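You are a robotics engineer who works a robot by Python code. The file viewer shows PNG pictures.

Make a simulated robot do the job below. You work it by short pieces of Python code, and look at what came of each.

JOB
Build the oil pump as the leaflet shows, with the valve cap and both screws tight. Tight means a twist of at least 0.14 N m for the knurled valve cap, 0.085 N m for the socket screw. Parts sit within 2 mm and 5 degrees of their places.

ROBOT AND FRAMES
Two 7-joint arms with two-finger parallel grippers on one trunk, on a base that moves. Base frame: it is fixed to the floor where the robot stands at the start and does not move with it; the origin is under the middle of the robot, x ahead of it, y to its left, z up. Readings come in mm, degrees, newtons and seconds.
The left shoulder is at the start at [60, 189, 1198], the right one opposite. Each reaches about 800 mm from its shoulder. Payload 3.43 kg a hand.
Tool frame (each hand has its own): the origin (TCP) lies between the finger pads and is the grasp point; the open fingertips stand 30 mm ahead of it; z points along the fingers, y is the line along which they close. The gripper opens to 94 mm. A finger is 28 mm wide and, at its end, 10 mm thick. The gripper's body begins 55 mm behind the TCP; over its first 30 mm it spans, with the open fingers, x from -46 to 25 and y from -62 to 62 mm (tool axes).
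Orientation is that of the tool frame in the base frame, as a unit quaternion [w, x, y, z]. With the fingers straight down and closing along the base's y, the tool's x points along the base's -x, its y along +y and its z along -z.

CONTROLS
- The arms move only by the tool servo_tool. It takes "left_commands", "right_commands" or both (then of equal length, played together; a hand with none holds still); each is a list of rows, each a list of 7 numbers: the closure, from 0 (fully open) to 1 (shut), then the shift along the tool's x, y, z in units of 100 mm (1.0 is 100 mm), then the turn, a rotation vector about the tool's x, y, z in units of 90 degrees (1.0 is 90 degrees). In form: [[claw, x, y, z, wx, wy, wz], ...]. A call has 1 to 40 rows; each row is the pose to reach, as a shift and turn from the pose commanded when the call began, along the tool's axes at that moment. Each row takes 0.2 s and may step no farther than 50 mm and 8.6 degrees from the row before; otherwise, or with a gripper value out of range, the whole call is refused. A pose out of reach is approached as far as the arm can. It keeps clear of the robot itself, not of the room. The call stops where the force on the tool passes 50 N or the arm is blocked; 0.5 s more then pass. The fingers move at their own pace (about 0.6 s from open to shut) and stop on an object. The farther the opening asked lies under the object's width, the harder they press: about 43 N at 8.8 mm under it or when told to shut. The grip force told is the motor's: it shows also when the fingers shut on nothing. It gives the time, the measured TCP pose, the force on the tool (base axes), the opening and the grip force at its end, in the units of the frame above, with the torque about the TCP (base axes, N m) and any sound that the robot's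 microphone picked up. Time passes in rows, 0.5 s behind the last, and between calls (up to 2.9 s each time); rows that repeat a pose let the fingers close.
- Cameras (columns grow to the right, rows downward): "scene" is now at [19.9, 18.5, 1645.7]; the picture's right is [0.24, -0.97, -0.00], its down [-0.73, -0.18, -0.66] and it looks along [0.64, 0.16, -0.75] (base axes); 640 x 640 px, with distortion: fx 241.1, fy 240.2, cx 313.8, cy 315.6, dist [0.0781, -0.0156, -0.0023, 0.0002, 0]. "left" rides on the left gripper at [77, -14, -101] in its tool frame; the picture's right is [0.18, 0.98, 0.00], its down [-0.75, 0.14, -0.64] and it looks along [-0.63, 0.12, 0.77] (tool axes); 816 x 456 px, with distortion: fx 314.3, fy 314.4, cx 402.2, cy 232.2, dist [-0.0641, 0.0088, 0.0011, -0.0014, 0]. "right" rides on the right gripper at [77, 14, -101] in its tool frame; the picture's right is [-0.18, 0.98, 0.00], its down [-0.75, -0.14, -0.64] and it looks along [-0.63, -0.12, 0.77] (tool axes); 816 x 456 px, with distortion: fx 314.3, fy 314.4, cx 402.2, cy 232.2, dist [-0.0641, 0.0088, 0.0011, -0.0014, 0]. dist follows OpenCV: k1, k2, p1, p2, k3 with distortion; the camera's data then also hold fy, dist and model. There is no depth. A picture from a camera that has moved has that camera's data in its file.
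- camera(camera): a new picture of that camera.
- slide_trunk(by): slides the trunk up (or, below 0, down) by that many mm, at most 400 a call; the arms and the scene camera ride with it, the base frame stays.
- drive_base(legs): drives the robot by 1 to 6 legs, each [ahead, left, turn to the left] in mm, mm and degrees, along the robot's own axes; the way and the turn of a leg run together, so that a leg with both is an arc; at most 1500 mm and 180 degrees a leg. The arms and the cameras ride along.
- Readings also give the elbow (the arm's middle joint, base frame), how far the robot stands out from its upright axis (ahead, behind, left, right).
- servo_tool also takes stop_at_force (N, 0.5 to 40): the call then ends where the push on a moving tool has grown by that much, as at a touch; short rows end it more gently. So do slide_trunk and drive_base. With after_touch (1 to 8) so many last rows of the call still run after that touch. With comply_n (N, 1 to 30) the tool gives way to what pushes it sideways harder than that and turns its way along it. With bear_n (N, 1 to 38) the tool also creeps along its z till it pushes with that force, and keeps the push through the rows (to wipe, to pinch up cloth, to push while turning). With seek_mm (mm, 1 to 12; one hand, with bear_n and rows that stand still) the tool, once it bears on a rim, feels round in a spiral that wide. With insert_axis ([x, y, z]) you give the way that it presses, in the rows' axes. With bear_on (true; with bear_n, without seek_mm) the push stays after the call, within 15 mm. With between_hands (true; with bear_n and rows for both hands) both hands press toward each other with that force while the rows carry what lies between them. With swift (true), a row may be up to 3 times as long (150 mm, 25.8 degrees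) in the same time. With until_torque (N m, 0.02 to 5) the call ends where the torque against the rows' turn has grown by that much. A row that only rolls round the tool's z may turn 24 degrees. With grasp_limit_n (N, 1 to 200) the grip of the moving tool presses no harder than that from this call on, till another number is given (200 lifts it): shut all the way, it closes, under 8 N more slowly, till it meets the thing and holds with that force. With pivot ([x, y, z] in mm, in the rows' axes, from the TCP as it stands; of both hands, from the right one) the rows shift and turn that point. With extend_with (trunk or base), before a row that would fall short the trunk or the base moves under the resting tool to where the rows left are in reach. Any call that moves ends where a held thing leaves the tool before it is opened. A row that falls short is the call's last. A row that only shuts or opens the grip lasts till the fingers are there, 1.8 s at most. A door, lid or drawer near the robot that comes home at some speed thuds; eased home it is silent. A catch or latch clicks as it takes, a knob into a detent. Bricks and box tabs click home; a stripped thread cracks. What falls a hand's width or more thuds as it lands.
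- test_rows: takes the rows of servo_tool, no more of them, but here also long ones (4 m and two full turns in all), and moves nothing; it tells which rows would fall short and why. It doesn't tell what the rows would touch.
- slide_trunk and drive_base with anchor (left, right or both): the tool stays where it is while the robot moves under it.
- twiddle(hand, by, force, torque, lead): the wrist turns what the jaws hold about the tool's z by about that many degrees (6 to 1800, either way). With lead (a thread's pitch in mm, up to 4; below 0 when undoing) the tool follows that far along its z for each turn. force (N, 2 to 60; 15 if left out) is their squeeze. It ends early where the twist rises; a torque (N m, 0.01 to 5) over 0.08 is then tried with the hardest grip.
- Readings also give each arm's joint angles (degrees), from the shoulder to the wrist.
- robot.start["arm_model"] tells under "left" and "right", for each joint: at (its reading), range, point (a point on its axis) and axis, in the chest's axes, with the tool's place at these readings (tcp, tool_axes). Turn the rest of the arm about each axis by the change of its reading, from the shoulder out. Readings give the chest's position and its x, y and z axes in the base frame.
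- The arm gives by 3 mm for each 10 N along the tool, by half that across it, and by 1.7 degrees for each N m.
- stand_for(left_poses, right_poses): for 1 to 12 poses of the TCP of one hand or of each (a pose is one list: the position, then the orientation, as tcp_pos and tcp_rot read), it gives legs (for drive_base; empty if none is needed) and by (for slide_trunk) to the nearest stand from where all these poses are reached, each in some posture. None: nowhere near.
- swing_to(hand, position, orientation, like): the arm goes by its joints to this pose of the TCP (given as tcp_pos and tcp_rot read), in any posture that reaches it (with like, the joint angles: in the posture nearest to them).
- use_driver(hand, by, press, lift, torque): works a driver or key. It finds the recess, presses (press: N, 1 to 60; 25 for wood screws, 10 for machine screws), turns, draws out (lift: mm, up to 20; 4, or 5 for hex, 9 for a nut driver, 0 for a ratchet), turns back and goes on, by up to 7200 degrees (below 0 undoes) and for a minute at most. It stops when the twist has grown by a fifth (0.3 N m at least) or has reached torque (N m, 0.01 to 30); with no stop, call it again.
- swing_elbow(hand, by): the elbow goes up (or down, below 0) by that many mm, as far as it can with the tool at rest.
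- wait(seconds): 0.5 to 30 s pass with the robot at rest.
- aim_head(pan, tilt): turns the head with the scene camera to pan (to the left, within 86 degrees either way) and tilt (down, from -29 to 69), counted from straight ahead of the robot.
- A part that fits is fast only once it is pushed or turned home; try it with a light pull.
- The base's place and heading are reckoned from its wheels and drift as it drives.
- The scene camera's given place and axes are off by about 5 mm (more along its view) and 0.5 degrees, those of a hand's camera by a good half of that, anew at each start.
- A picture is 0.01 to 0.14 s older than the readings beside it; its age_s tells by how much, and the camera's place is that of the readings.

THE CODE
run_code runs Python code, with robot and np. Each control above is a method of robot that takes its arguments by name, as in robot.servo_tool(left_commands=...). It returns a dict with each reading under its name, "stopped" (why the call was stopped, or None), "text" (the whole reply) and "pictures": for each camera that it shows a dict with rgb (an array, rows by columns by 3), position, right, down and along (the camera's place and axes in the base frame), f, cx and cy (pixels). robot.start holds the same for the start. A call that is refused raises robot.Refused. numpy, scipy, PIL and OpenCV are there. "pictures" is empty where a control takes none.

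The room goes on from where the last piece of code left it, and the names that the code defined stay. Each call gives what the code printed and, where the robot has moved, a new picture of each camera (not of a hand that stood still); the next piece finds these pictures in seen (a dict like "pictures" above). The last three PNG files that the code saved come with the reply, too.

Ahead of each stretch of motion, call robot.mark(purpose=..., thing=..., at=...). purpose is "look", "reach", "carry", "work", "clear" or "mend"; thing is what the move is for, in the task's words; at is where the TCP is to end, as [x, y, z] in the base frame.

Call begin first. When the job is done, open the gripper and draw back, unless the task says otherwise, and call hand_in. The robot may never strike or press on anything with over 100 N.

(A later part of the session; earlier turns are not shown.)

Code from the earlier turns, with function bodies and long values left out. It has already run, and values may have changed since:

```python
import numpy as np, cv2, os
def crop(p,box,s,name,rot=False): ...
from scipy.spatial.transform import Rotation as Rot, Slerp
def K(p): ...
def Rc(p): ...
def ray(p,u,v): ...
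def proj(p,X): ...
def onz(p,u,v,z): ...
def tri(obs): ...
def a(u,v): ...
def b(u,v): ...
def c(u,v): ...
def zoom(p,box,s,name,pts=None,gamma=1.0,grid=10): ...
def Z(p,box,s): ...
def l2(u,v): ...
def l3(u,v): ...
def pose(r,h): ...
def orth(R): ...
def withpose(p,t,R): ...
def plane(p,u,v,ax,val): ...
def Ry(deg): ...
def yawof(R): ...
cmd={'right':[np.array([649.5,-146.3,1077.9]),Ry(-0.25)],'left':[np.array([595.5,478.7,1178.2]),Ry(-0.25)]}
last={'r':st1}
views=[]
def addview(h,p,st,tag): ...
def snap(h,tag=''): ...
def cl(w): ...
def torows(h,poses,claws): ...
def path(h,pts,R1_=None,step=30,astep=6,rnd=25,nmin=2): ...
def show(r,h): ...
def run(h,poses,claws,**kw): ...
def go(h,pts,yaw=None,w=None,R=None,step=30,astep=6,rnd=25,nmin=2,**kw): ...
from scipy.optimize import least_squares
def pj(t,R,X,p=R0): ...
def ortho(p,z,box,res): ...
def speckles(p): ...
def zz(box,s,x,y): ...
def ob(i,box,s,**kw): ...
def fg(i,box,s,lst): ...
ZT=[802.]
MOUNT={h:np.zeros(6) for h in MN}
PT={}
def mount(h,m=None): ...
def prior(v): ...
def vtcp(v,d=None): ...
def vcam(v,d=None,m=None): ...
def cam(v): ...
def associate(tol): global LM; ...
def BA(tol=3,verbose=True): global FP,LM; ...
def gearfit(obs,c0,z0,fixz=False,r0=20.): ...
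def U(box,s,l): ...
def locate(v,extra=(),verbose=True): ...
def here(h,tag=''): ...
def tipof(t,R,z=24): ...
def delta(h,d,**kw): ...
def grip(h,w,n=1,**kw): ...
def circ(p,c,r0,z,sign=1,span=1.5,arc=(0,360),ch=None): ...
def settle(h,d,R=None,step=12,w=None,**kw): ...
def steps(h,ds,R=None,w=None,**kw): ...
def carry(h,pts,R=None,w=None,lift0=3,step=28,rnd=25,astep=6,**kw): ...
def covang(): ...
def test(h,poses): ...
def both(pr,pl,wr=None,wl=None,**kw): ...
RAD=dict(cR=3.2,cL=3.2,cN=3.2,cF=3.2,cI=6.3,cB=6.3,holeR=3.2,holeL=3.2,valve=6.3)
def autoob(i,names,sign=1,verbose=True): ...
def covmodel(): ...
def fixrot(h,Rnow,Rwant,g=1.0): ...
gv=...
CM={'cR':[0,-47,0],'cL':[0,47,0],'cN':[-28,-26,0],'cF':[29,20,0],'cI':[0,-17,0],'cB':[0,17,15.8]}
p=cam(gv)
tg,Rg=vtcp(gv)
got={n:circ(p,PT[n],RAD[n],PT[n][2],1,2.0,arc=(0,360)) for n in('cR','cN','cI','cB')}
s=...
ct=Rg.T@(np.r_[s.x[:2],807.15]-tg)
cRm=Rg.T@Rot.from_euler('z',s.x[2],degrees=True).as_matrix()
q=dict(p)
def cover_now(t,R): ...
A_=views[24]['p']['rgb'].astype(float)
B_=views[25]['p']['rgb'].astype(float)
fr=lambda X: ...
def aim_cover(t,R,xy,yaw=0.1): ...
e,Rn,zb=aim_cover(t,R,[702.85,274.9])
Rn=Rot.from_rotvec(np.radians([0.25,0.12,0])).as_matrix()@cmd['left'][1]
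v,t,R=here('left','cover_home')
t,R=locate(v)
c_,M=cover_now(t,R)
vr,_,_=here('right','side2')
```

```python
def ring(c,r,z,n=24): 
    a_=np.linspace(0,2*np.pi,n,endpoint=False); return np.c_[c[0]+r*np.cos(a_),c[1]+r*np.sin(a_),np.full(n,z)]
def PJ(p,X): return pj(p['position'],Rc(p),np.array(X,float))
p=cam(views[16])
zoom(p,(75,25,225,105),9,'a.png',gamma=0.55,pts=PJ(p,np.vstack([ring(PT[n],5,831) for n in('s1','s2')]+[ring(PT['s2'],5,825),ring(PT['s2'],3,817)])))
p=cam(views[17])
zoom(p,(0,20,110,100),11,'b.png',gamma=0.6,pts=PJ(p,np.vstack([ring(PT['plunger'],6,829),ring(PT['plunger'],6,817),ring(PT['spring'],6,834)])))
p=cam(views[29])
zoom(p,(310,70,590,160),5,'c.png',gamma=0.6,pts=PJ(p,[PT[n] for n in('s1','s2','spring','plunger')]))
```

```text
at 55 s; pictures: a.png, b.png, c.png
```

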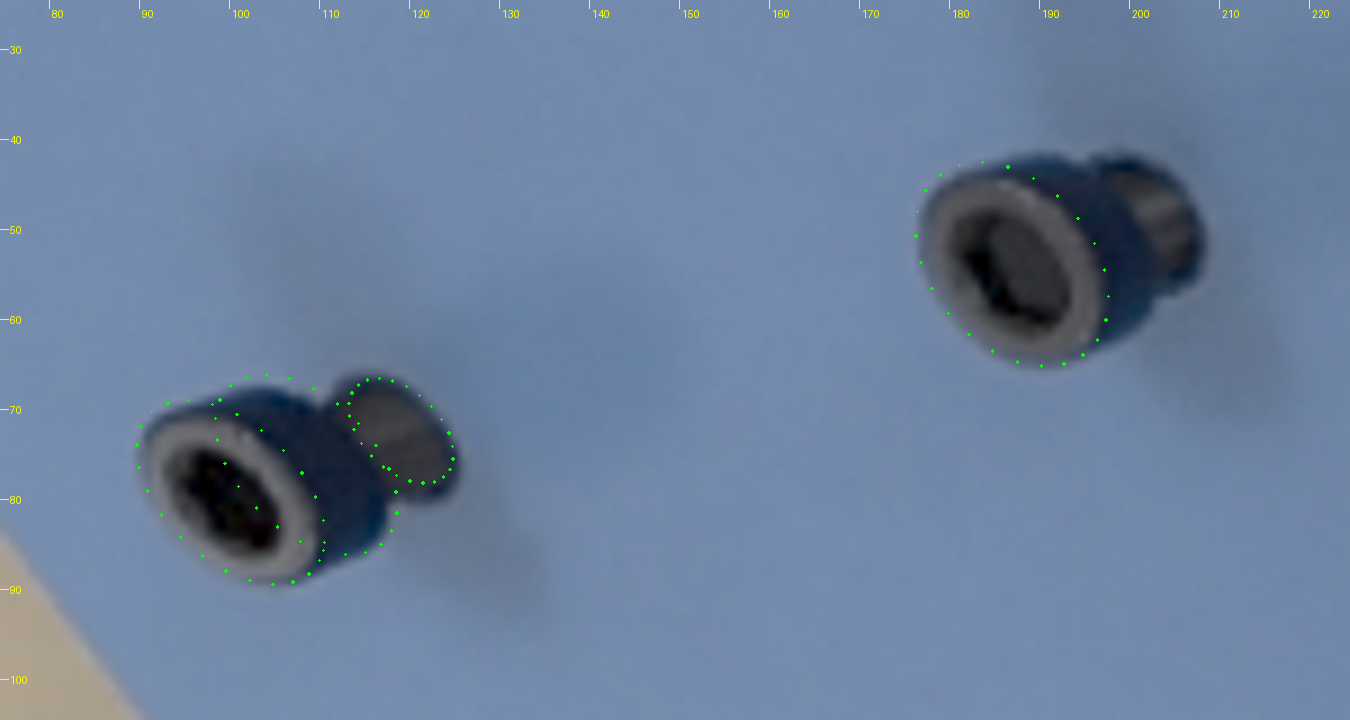

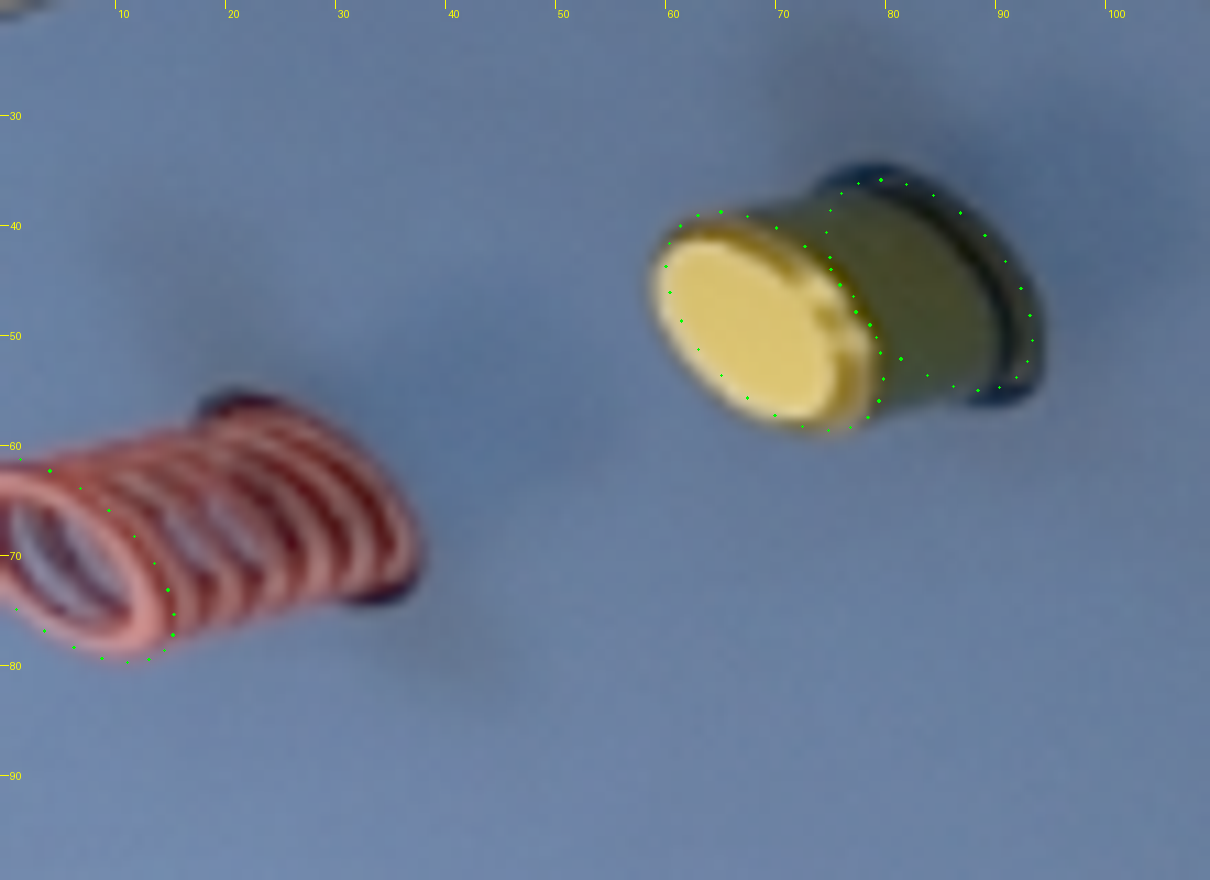

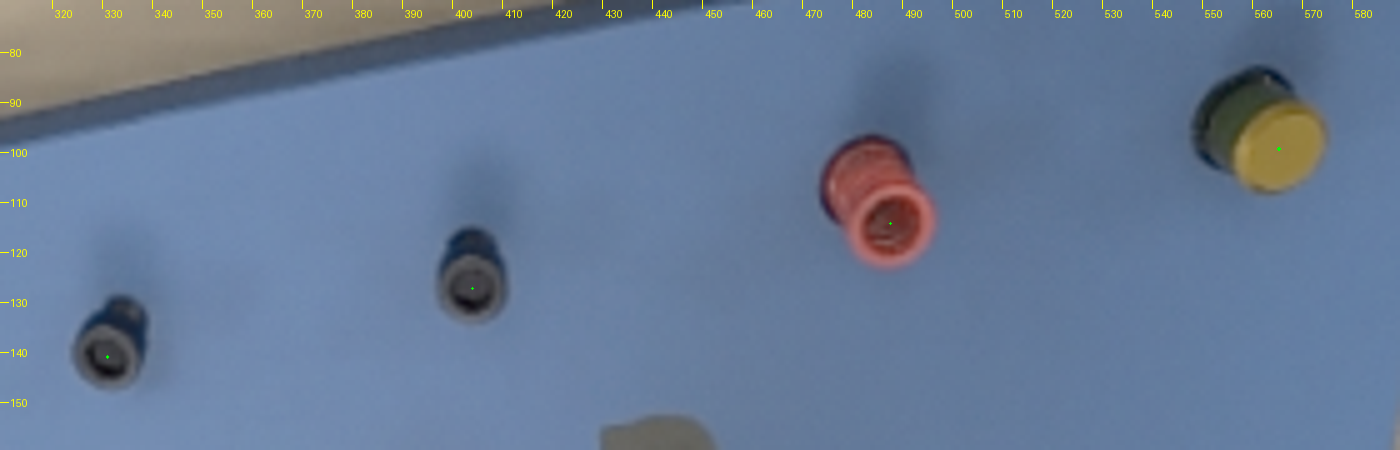

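```python
robot.mark(purpose="clear",thing="pump cover",at=[640,510,980])
r=steps('left',[[0,0,3.6],[0,0,5.5]],w=38)
c0=cmd['left'][0]
pl=path('left',[[c0[0],c0[1],975],[640,510,980]],Ry(-15),step=32,rnd=22)
pr=path('right',[[611,-39.2,872]],Ry(0),nmin=len(pl)-3)
r=both(pr,pl,22,42)
vl,_,_=here('left','park'); v,t,R=here('right','overs1'); print(tipof(t,R,26),PT['s1'])
zoom(v['p'],(360,120,450,200),12,'a.png',gamma=0.6,pts=PJ(cam(v),ring(PT['s1'],4.75,831)))
```

```text
t=55.7 left pos [703.2 276.1 910.6] d [-2.28 -0.02  0.9 ] drot [ 0.15  0.23 -0.04] yaw 0.5 F [0.6, 1.2, 0.4] M [0.0, 0.02, -0.01] w 37.7 gf 0.0 stop: None
   > left joints allow a turn about the tool's z of: [190.0, -150.0]
t=58.9 right pos [609.4 -40.9 872.2] d [-1.6 -1.7  0.2] drot [-0.11  0.11 -0.11] yaw -0.1 F [0.5, 0.7, -0.3] M [-0.01, -0.02, 0.03] w 21.9 gf 0.0 stop: None
   > left joints allow a turn about the tool's z of: [130.0, -200.0]
   > right joints allow a turn about the tool's z of: [350.0, -320.0]
t=58.9 left pos [637.5 509.9 980.3] d [-2.5 -0.1  0.3] drot [-0.08  0.24  0.05] yaw -14.9 F [-0.1, 0.4, 0.6] M [-0.01, 0.01, -0.01] w 42.3 gf 0.1 stop: None
   > left joints allow a turn about the tool's z of: [130.0, -200.0]
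   > right joints allow a turn about the tool's z of: [350.0, -320.0]
 view 30 park n 39 d [-0.12  0.19 -0.36  0.13  0.01 -0.04] tcp [636.83 510.15 979.85] -cmd [-3.17  0.15 -0.15] tilt [0.04 0.23] yaw -15.04
 view 31 overs1 n 22 d [-0.09  0.24  0.48  0.08 -0.05  0.07] tcp [609.02 -40.83 872.74] -cmd [-1.98 -1.63  0.74] tilt [-0.06  0.11] yaw 0.06
[608.97 -40.86 846.74] [608.41 -39.92 830.97]
at 59 s; pictures: scene, right, left, a.png
```

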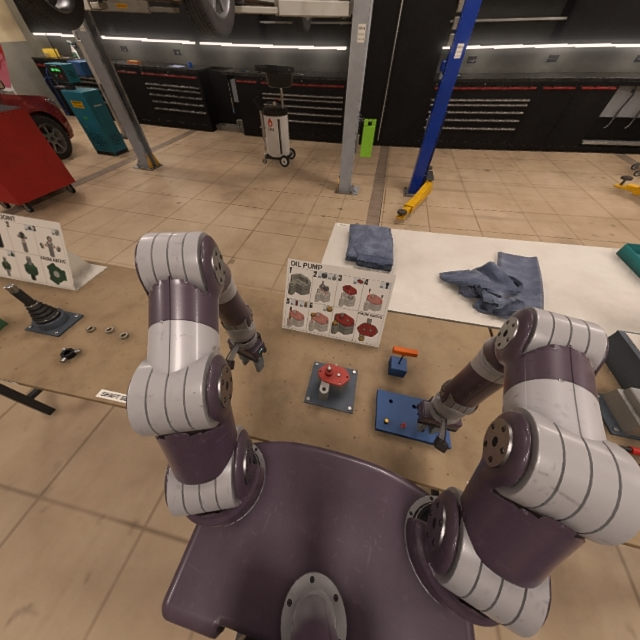

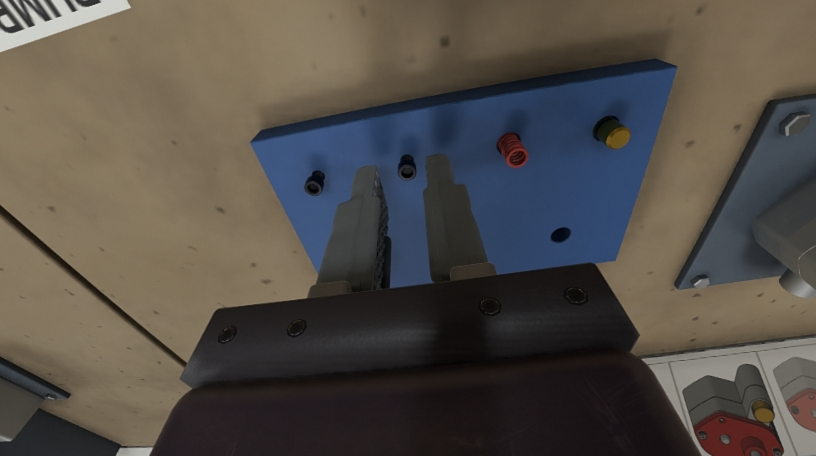

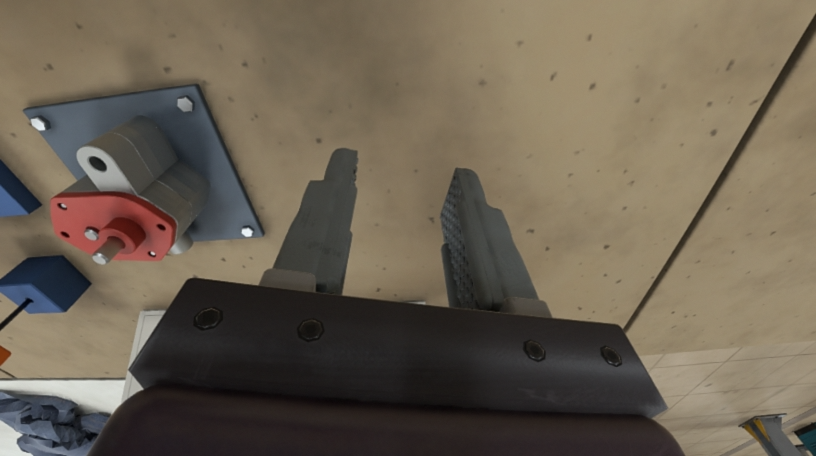

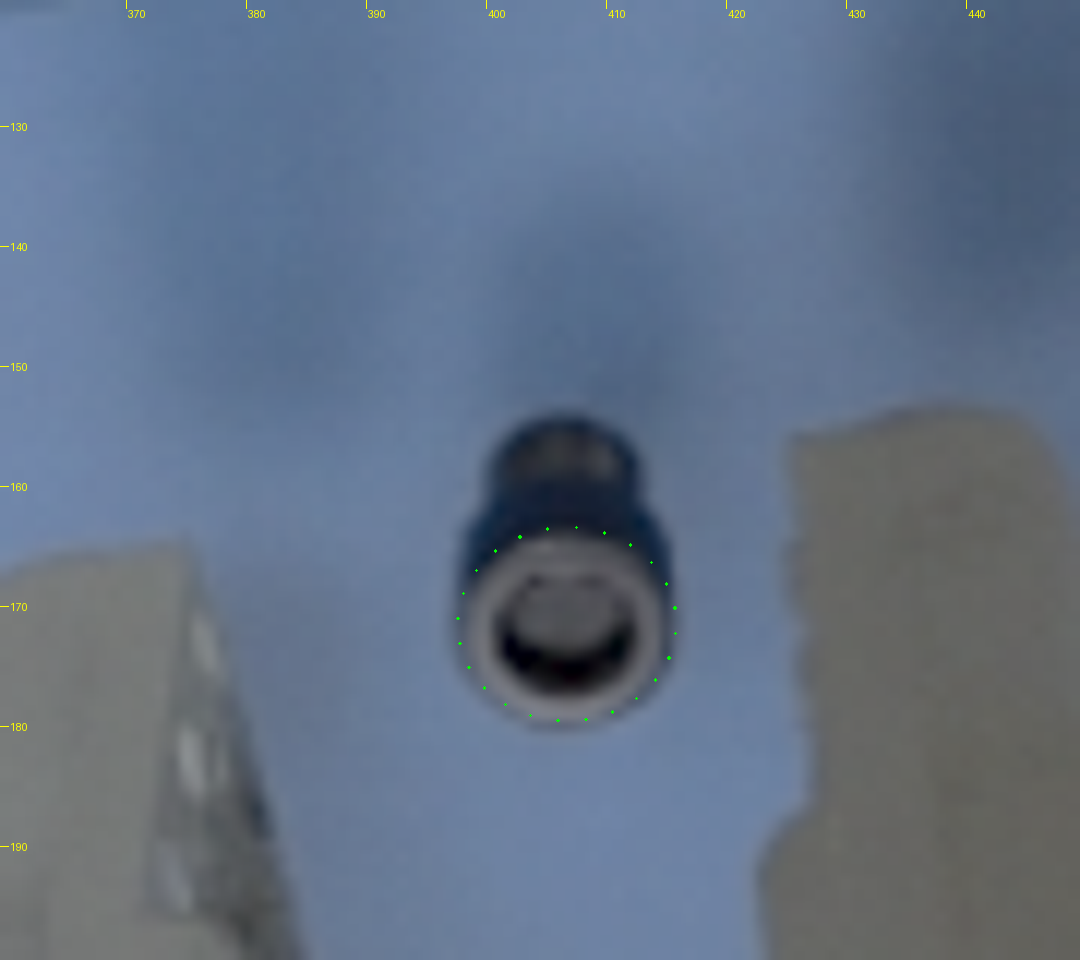

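```python
robot.mark(purpose="reach",thing="first socket screw",at=[611,-40,855])
S=np.array([608.6,-40.0]); e=S+[3,0]-tipof(t,R,26)[:2]
r=settle('right',[e[0],e[1],854.5-t[2]],step=12)
v,t,R=here('right','ats1'); print(tipof(t,R,26))
if abs(tipof(t,R,26)[1]-S[1])<1.0 and abs(r['right_ft_force'][2])<3:
    r=grip('right',0); v,t,R=here('right','grips1'); gv=v
    print(R.T@(np.r_[S,831]-t),R.T@(np.r_[S,805]-t))
zoom(v['p'],(360,140,450,220),12,'a.png',gamma=0.6,pts=PJ(cam(v),ring(S,4.75,831)))
```

```text
t=59.6 right pos [611.1 -39.7 854.6] d [-2.53 -1.36  0.84] drot [ 0.    0.23 -0.11] yaw -0.1 F [0.6, 1.1, -0.2] M [0.01, 0.02, 0.01] w 21.9 gf 0.0 stop: None
   > right joints allow a turn about the tool's z of: [350.0, -320.0]
 view 32 ats1 n 19 d [ 0.3   0.29  0.35 -0.01  0.04  0.08] tcp [611.5  -39.54 854.59] -cmd [-2.13 -1.2   0.82] tilt [-0.02  0.2 ] yaw 0.05
[611.41 -39.55 828.59]
t=60.2 right pos [612.6 -38.4 853.9] d [-1.03 -0.06  0.14] drot [ 0.    0.23 -0.11] yaw -0.1 F [-0.2, -0.5, 0.6] M [0.01, -0.01, 0.0] w 8.4 gf 42.9 stop: None
   > right joints allow a turn about the tool's z of: [350.0, -320.0]
 view 33 grips1 n 18 d [-0.48  0.21  0.82  0.   -0.03  0.08] tcp [611.74 -38.46 854.78] -cmd [-1.9  -0.12  1.02] tilt [-0.04  0.18] yaw 0.04
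[ 3.06 -1.53 23.79] [ 2.98 -1.51 49.79]
at 60 s; pictures: scene, right, a.png
```

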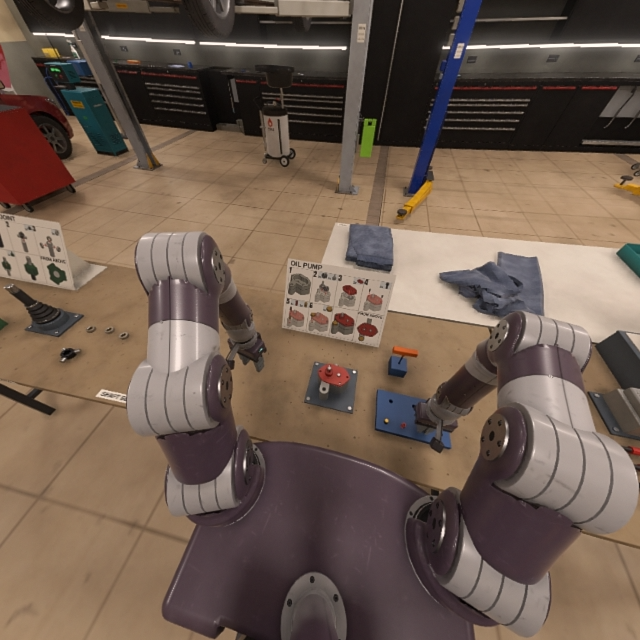

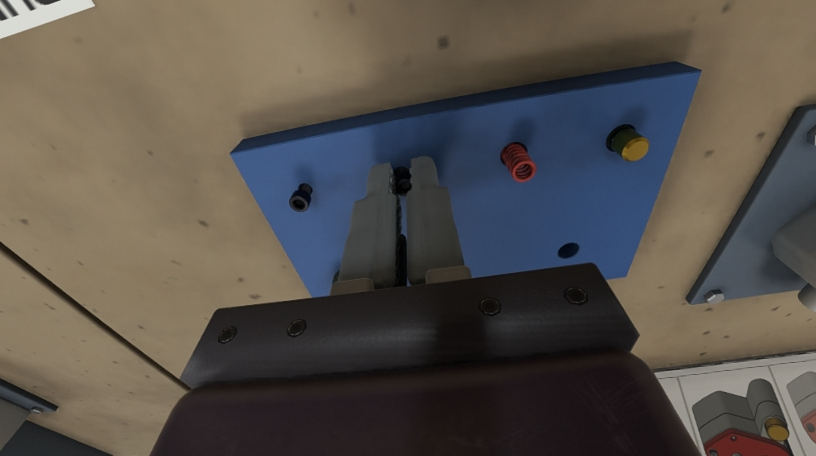

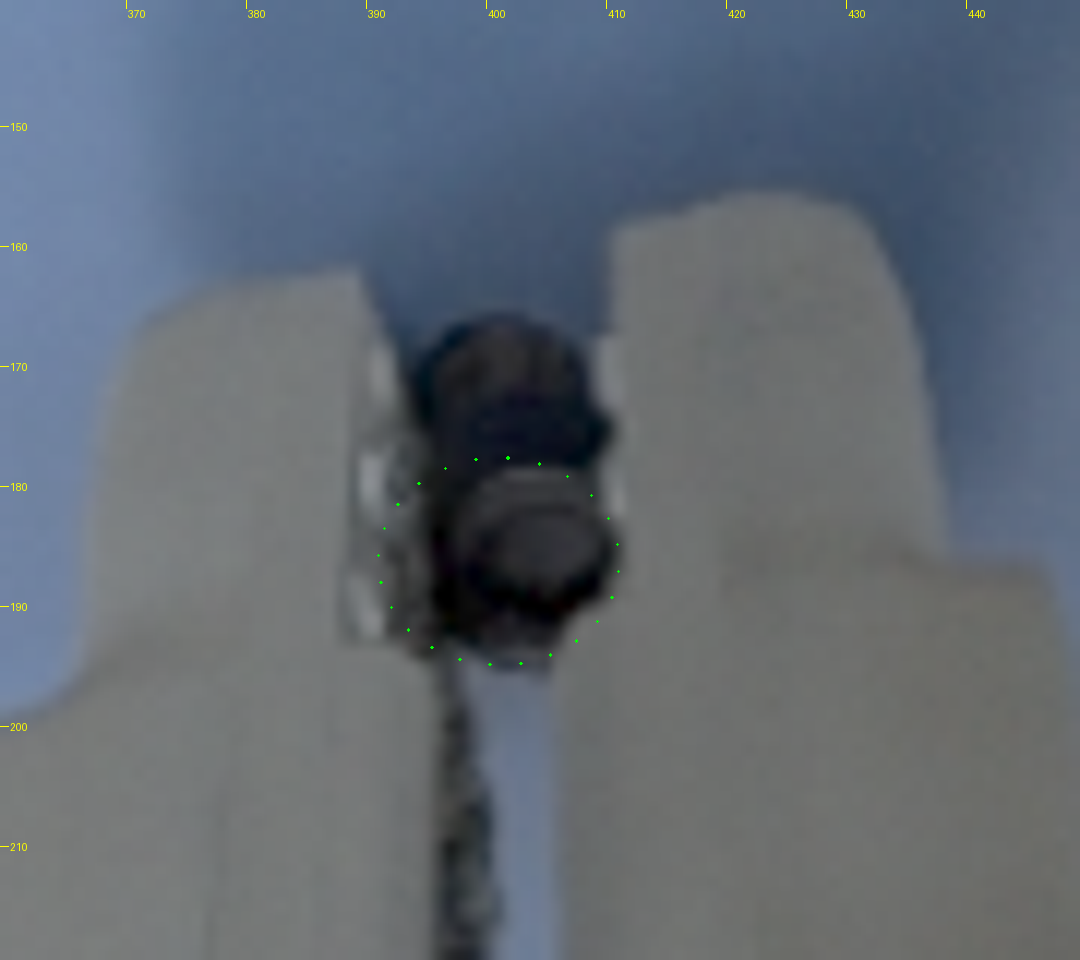

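```python
def path2(h,pts,R1_,s0=0.2,s1=0.9,step=28,rnd=25,astep=7.5,lift0=0):
    """like path, the turn spread over the middle part of the way"""
    Ra=cmd[h][1]; rv=Rot.from_matrix(Ra.T@R1_).as_rotvec(); ang=np.degrees(np.linalg.norm(rv))
    ps=path(h,pts,None,step,6,rnd,nmin=max(2,int(np.ceil(ang/astep/(s1-s0))))); n=len(ps)
    ps=[(q[0],Ra@Rot.from_rotvec(rv*np.clip(((i+1)/n-s0)/(s1-s0),0,1)).as_matrix()) for i,q in enumerate(ps)]
    a_,b_=ps[-2][0],ps[-1][0]; ps.insert(-1,(b_+(a_-b_)*0.2,ps[-1][1]))
    if lift0: ps=[(cmd[h][0]+[0,0,lift0],Ra)]+ps
    return ps
print(last['r']['right_joint angles'])
c0=cmd['right'][0]
ps=path2('right',[c0+[0,-1,75],[685,260,980],[704.6,308.6,978],[704.6,308.6,940]],Ry(90),0.18,0.85,step=30,rnd=30,lift0=3)
tr_=robot.test_rows(right_commands=torows('right',ps,[1.]*len(ps)))['text']; print(len(ps),tr_)
if tr_.startswith('every'):
    robot.mark(purpose="carry",thing="first socket screw",at=[703,308,918])
    r=run('right',ps,[1.]*len(ps)); print(r['right_joint angles'])
    v,t,R=here('right','overHL'); vl,_,_=here('left','sideHL')
    ax=[t+R@np.array([2.7,0,z]) for z in (24,30,40,45,50)]
    zoom(v['p'],(360,120,450,210),12,'a.png',gamma=0.6,pts=PJ(cam(v),ax))
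    zoom(vl['p'],(120,190,210,280),12,'b.png',gamma=0.6,pts=PJ(cam(vl),ax))
```

```text
[12.8, 31.6, 45.6, 102.0, -2.1, 0.9, -11.1]
22 every row is in reach
t=65.2 right pos [702.7 308.4 941.1] d [-1.9 -0.2  1.1] drot [-0.08  0.08 -0.08] yaw 89.9 F [0.3, -0.4, 0.8] M [0.0, 0.01, -0.01] w 8.4 gf 43.3 stop: None
   > right joints allow a turn about the tool's z of: [220.0, -120.0]
[-37.8, 43.7, 22.8, 75.8, 0.1, 37.6, -52.5]
 view 34 overHL n 21 d [ 0.61 -0.14  0.12 -0.01 -0.09 -0.08] tcp [702.76 307.77 941.49] -cmd [-1.84 -0.83  1.49] tilt [-0.05 -0.03] yaw 89.84
 view 35 sideHL n 37 d [ 0.59 -0.21 -0.2   0.03  0.01 -0.09] tcp [636.99 510.79 979.86] -cmd [-3.01  0.79 -0.14] tilt [-0.05  0.23] yaw -15.06
at 65 s; pictures: scene, right, a.png, b.png
```

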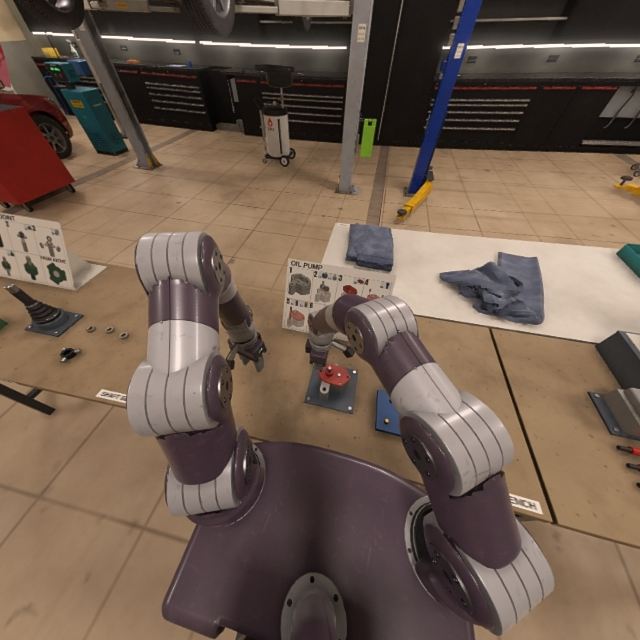

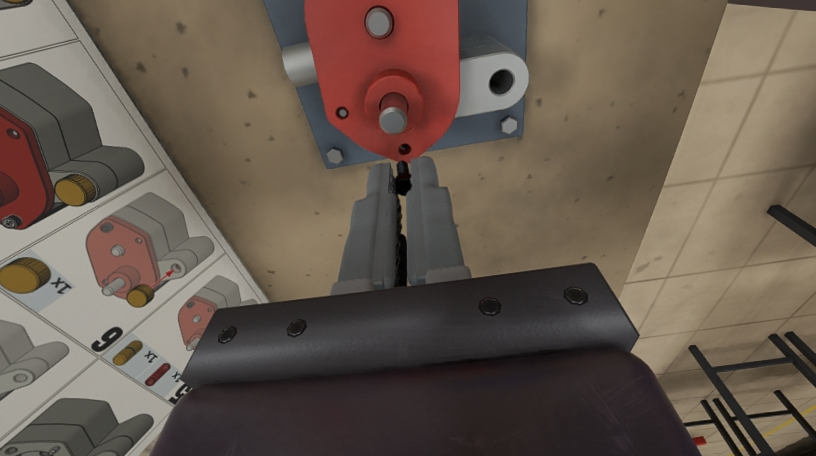

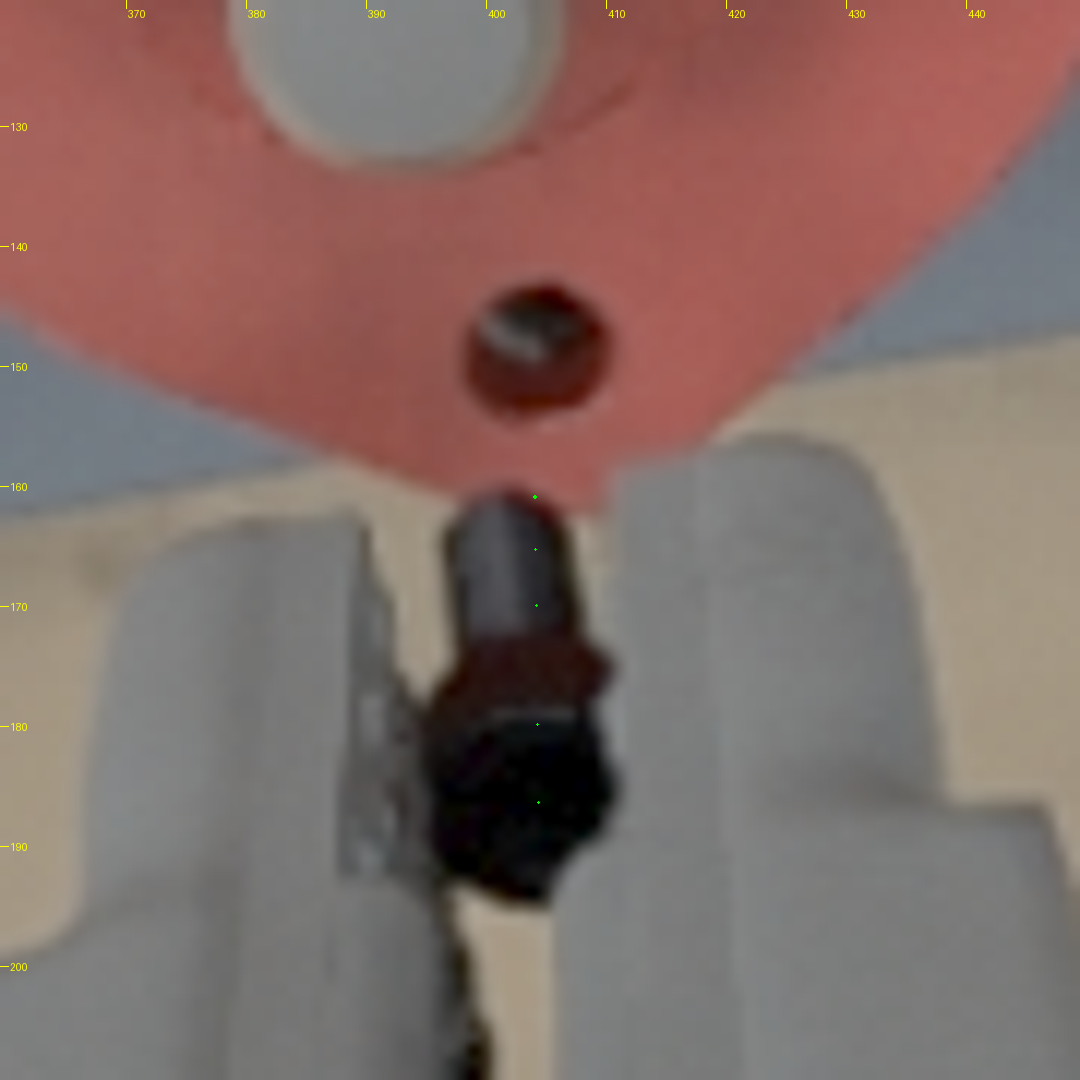

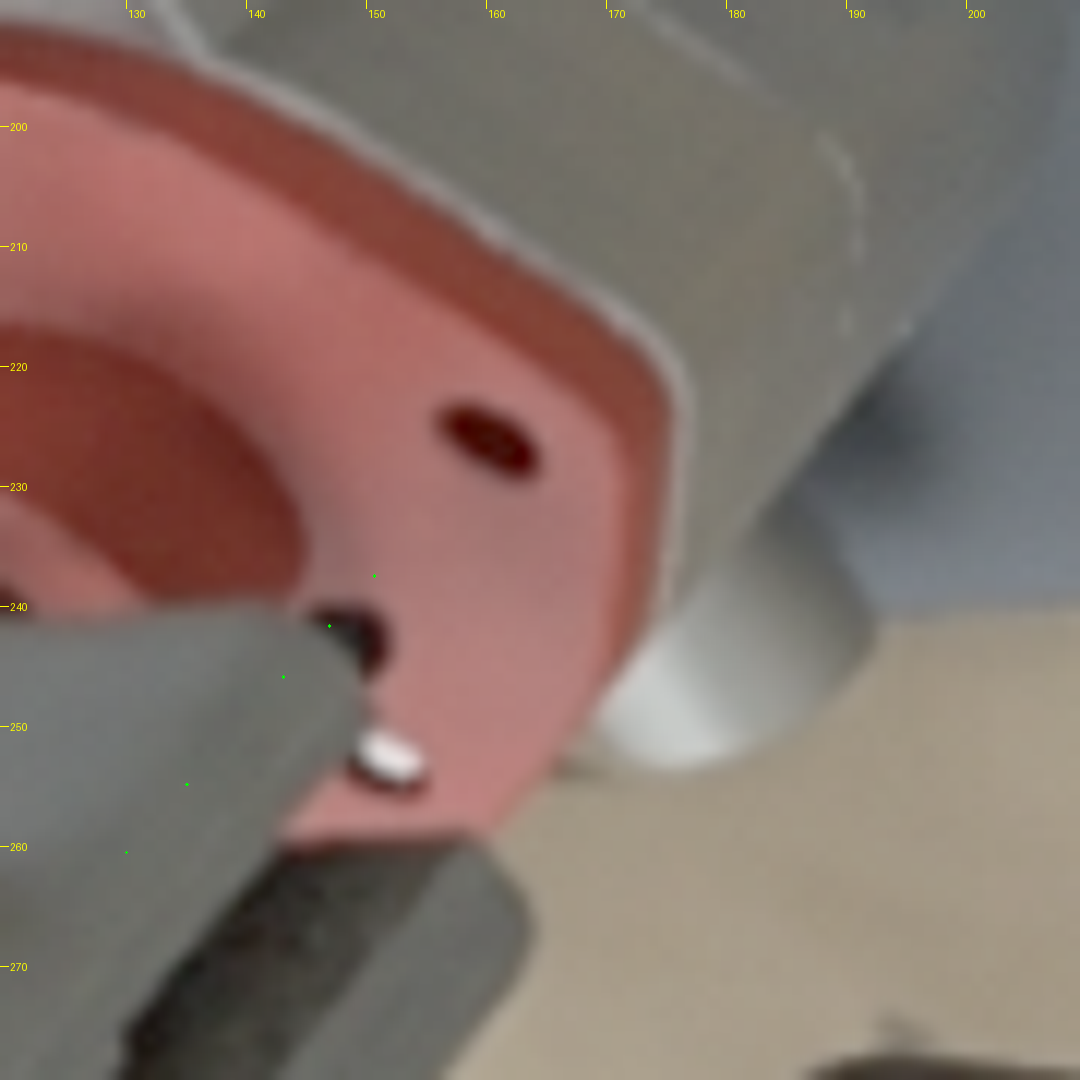

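```python
autoob(34,['valve']); autoob(35,['valve']); autoob(30,['valve'])
PT['kL']=np.array([702.8,305.0,877.]); RAD['kL']=3.3; PT['kR']=np.array([702.95,211.1,877.]); RAD['kR']=3.3
ob(34,(360,120),12,kL=(536,350)); ob(35,(120,190),12,kL=(488,441)); autoob(30,['kL','kR']); autoob(29,['kR']); ob(28,(225,0),5,kR=(180,814))
def BAq(tol=2.0,names=()):
    BA(tol,False); print('table %.2f'%ZT[0],'mR',MOUNT['right'],{n:PT[n] for n in names})
BAq(2,['kL','kR','holeL','holeR','valve'])
t,R=vtcp(views[34]); print(t,yawof(R))
tip,res=tri([(cam(views[34]),*zz((360,120),12,508,543)),(cam(views[35]),*zz((120,190),12,343,640))]); print(tip,res,R.T@(tip-t))
zoom(views[34]['p'],(380,135,430,200),16,'a.png',gamma=0.6,pts=PJ(cam(views[34]),np.vstack([ring(tip,2.8,tip[2]),ring(PT['kL'],3.3,PT['kL'][2])])))
zoom(views[35]['p'],(130,215,180,265),16,'b.png',gamma=0.6,pts=PJ(cam(views[35]),np.vstack([ring(tip,2.8,tip[2]),ring(PT['kL'],3.3,PT['kL'][2])])))
```

```text
34 valve [645.52 280.     6.38   0.06]
35 valve [645.88 279.7    6.17   0.14]
30 valve [645.88 279.75   6.2    0.17]
30 kL [702.86 304.57   3.31   0.19]
30 kR [703.02 210.1    3.22   0.16]
29 kR [703.33 211.19   3.26   0.14]
table 799.51 mR [-1.05 -0.39 -3.99  0.02  0.02 -0.01] {'kL': array([702.6 , 304.63, 877.15]), 'kR': array([703.09, 211.09, 877.23]), 'holeL': array([702.56, 304.98, 868.72]), 'holeR': array([702.87, 210.92, 868.76]), 'valve': array([645.63, 279.86, 868.8 ])}
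[702.8  307.79 941.42] 89.85900076305737
[704.09 304.77 896.06] [0.1, 0.1] [ 3.01 -1.29 45.36]
at 65 s; pictures: a.png, b.png
```

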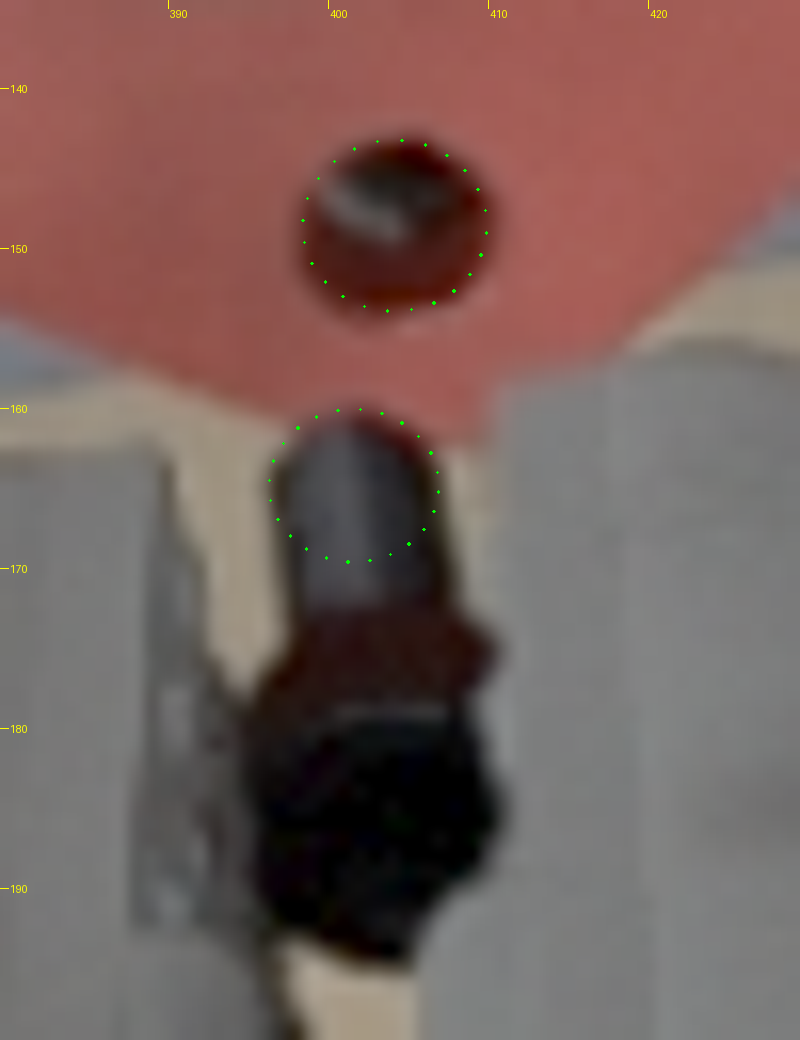

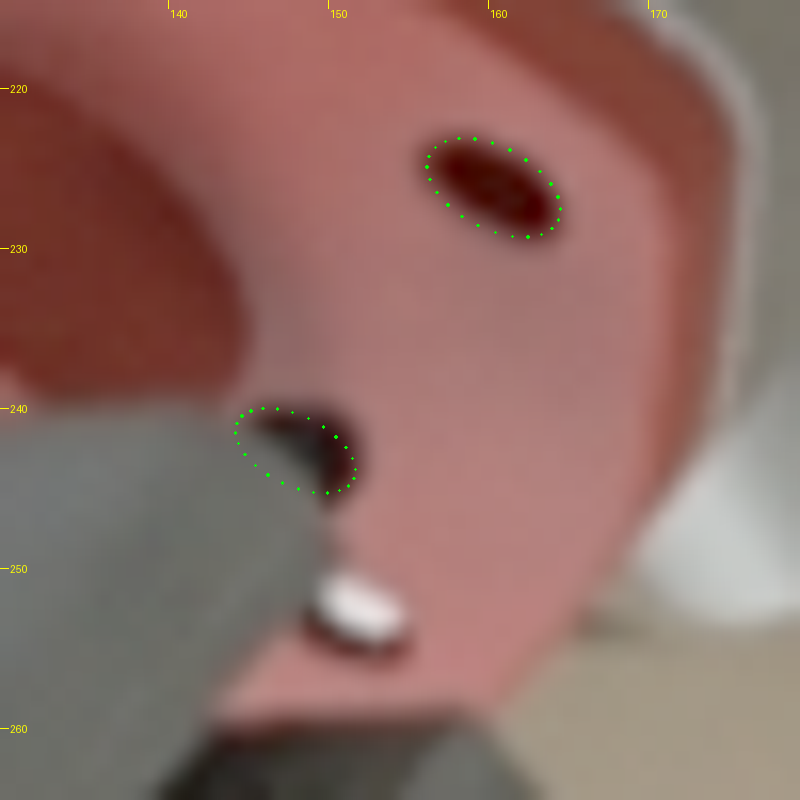

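```python
stip=np.array([3.0,-1.3,46.]); HL=np.array([702.62,304.85]); HR=np.array([702.95,211.0])
def place(h,t,R,pt,target,Rwant,g=1.0):
    """shift and new commanded turn that bring tool point pt to target"""
    dR=Rot.from_rotvec(g*Rot.from_matrix(Rwant@R.T).as_rotvec()).as_matrix()
    return np.array(target,float)-(t+dR@R@pt),dR@cmd[h][1]
Rw=Rot.from_euler('y',3.2,degrees=True).as_matrix()@Ry(90)
d,Rn=place('right',t,R,stip,[*HL,880],Rw)
r=settle('right',d,R=Rn,step=8)
v,t,R=here('right','tipHL'); autoob(v['i'],['valve']); t,R=locate(v); print('tip',t+R@stip,'err',HL-(t+R@stip)[:2])
zoom(v['p'],(380,135,430,200),16,'a.png',gamma=0.6,pts=PJ(cam(v),ring(HL,3.3,877.1)))
```

```text
t=66.2 right pos [703.6 308.7 927.3] d [-2.09  0.04  2.72] drot [ 0.21 -0.04 -0.31] yaw 89.8 F [0.6, 1.0, 0.3] M [-0.01, 0.01, 0.0] w 8.4 gf 43.3 stop: None
   > right joints allow a turn about the tool's z of: [220.0, -110.0]
 view 36 tipHL n 21 d [ 0.34 -0.06  0.08 -0.07 -0.01 -0.09] tcp [704.15 307.97 926.82] -cmd [-1.54 -0.69  2.23] tilt [0.15 3.1 ] yaw 89.82
36 valve [645.62 279.95   6.44   0.12]
 view 36 tipHL n 22 d [ 0.34 -0.11  0.07 -0.05 -0.01 -0.08] tcp [704.15 307.91 926.81] -cmd [-1.53 -0.74  2.22] tilt [0.17 3.1 ] yaw 89.82
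tip [702.96 305.04 880.8 ] err [-0.34 -0.19]
at 66 s; pictures: scene, right, a.png
```

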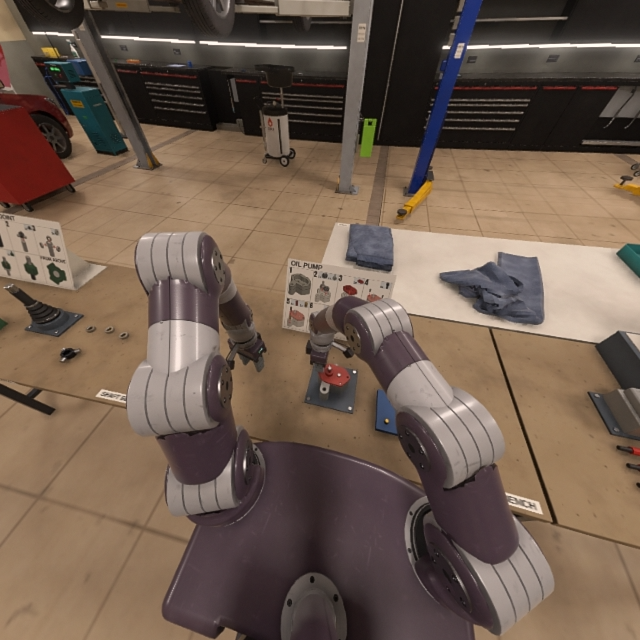

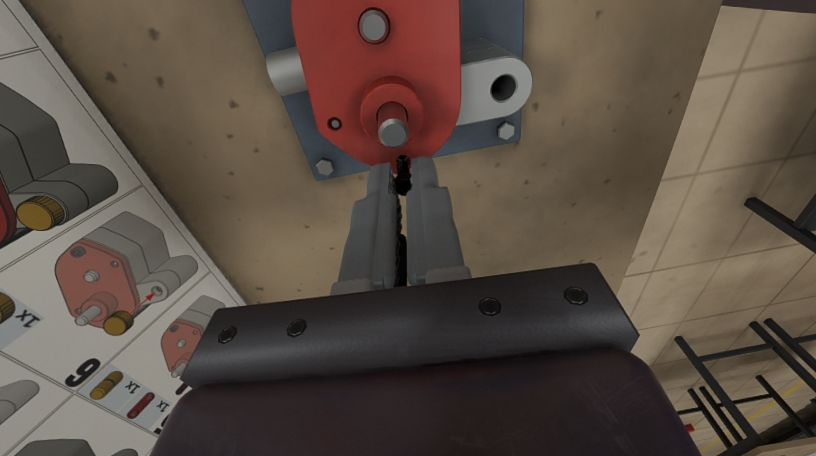

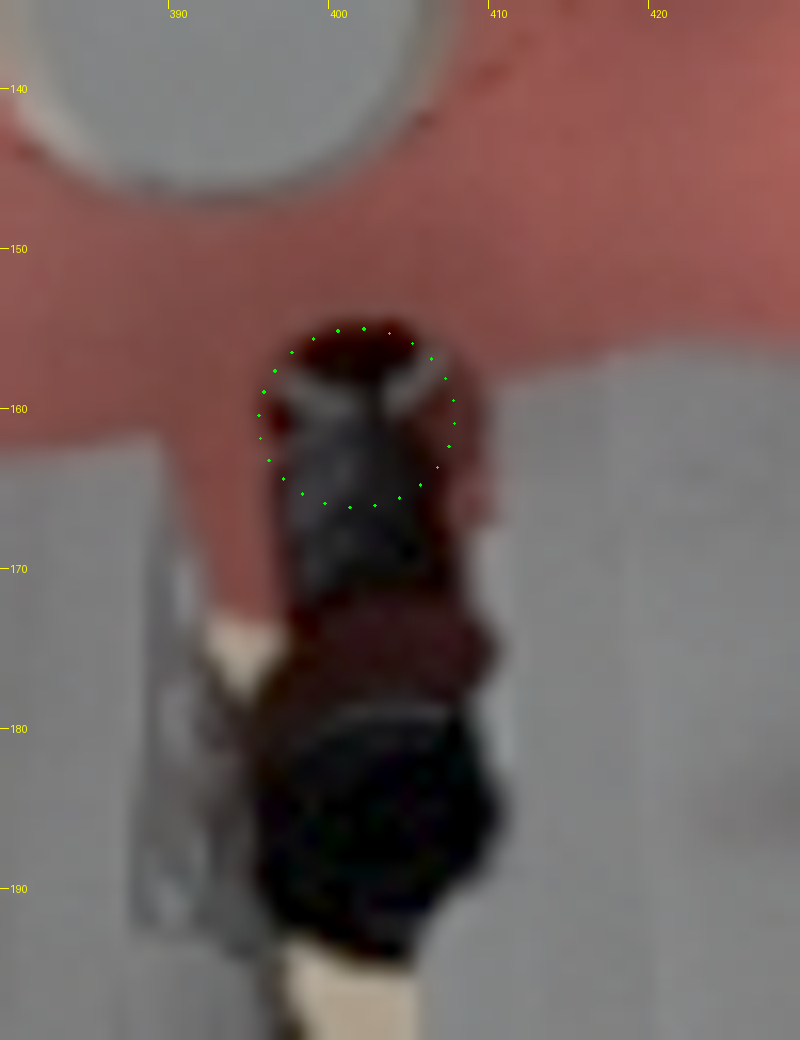

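```python
def resync(h,t,R,off): cmd[h][0]=t-np.array(off)
off=t-cmd['right'][0]
r=steps('right',[[-0.45,-0.25,-z] for z in (1,2.2,3.3,4.4,5.6,7,8.5,10,11.2,12.4,13.5,14.6,15.7,16.8)],stop_at_force=3.5)
v,t,R=here('right','inHL'); autoob(v['i'],['valve']); t,R=locate(v); print('tip',t+R@stip,'err',HL-(t+R@stip)[:2])
if r['stopped']: cmd['right'][0][2]=t[2]-off[2]
zoom(v['p'],(380,135,430,200),16,'a.png',gamma=0.6,pts=PJ(cam(v),ring(HL,3.3,877.1)))
```

```text
t=69.2 right pos [704.7 308.  911.6] d [-0.54 -0.41  3.82] drot [ 0.21 -0.04 -0.31] yaw 89.8 F [-0.7, 1.7, 0.2] M [0.07, -0.01, 0.0] w 8.4 gf 43.4 stop: stopped in row 13 (right hand): the force on the tool changed by as much as was asked; the commanded pose now lies on the row's line, as far along as the tool got
   > right joints allow a turn about the tool's z of: [220.0, -110.0]
   > stopped in row 13 (right hand): the force on the tool changed by as much as was asked; the commanded pose now lies on the row's line, as far along as the tool got
 view 37 inHL n 19 d [-0.27 -0.49  0.26 -0.06 -0.07 -0.11] tcp [703.78 307.58 911.94] -cmd [-1.46 -0.82  4.16] tilt [0.15 3.05] yaw 89.80
37 valve [645.53 280.07   6.36   0.06]
 view 37 inHL n 20 d [-0.21 -0.61  0.24 -0.01 -0.07 -0.1 ] tcp [703.83 307.46 911.91] -cmd [-1.41 -0.95  4.13] tilt [0.2  3.06] yaw 89.81
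tip [702.66 304.61 865.9 ] err [-0.04  0.24]
at 69 s; pictures: scene, right, a.png
```

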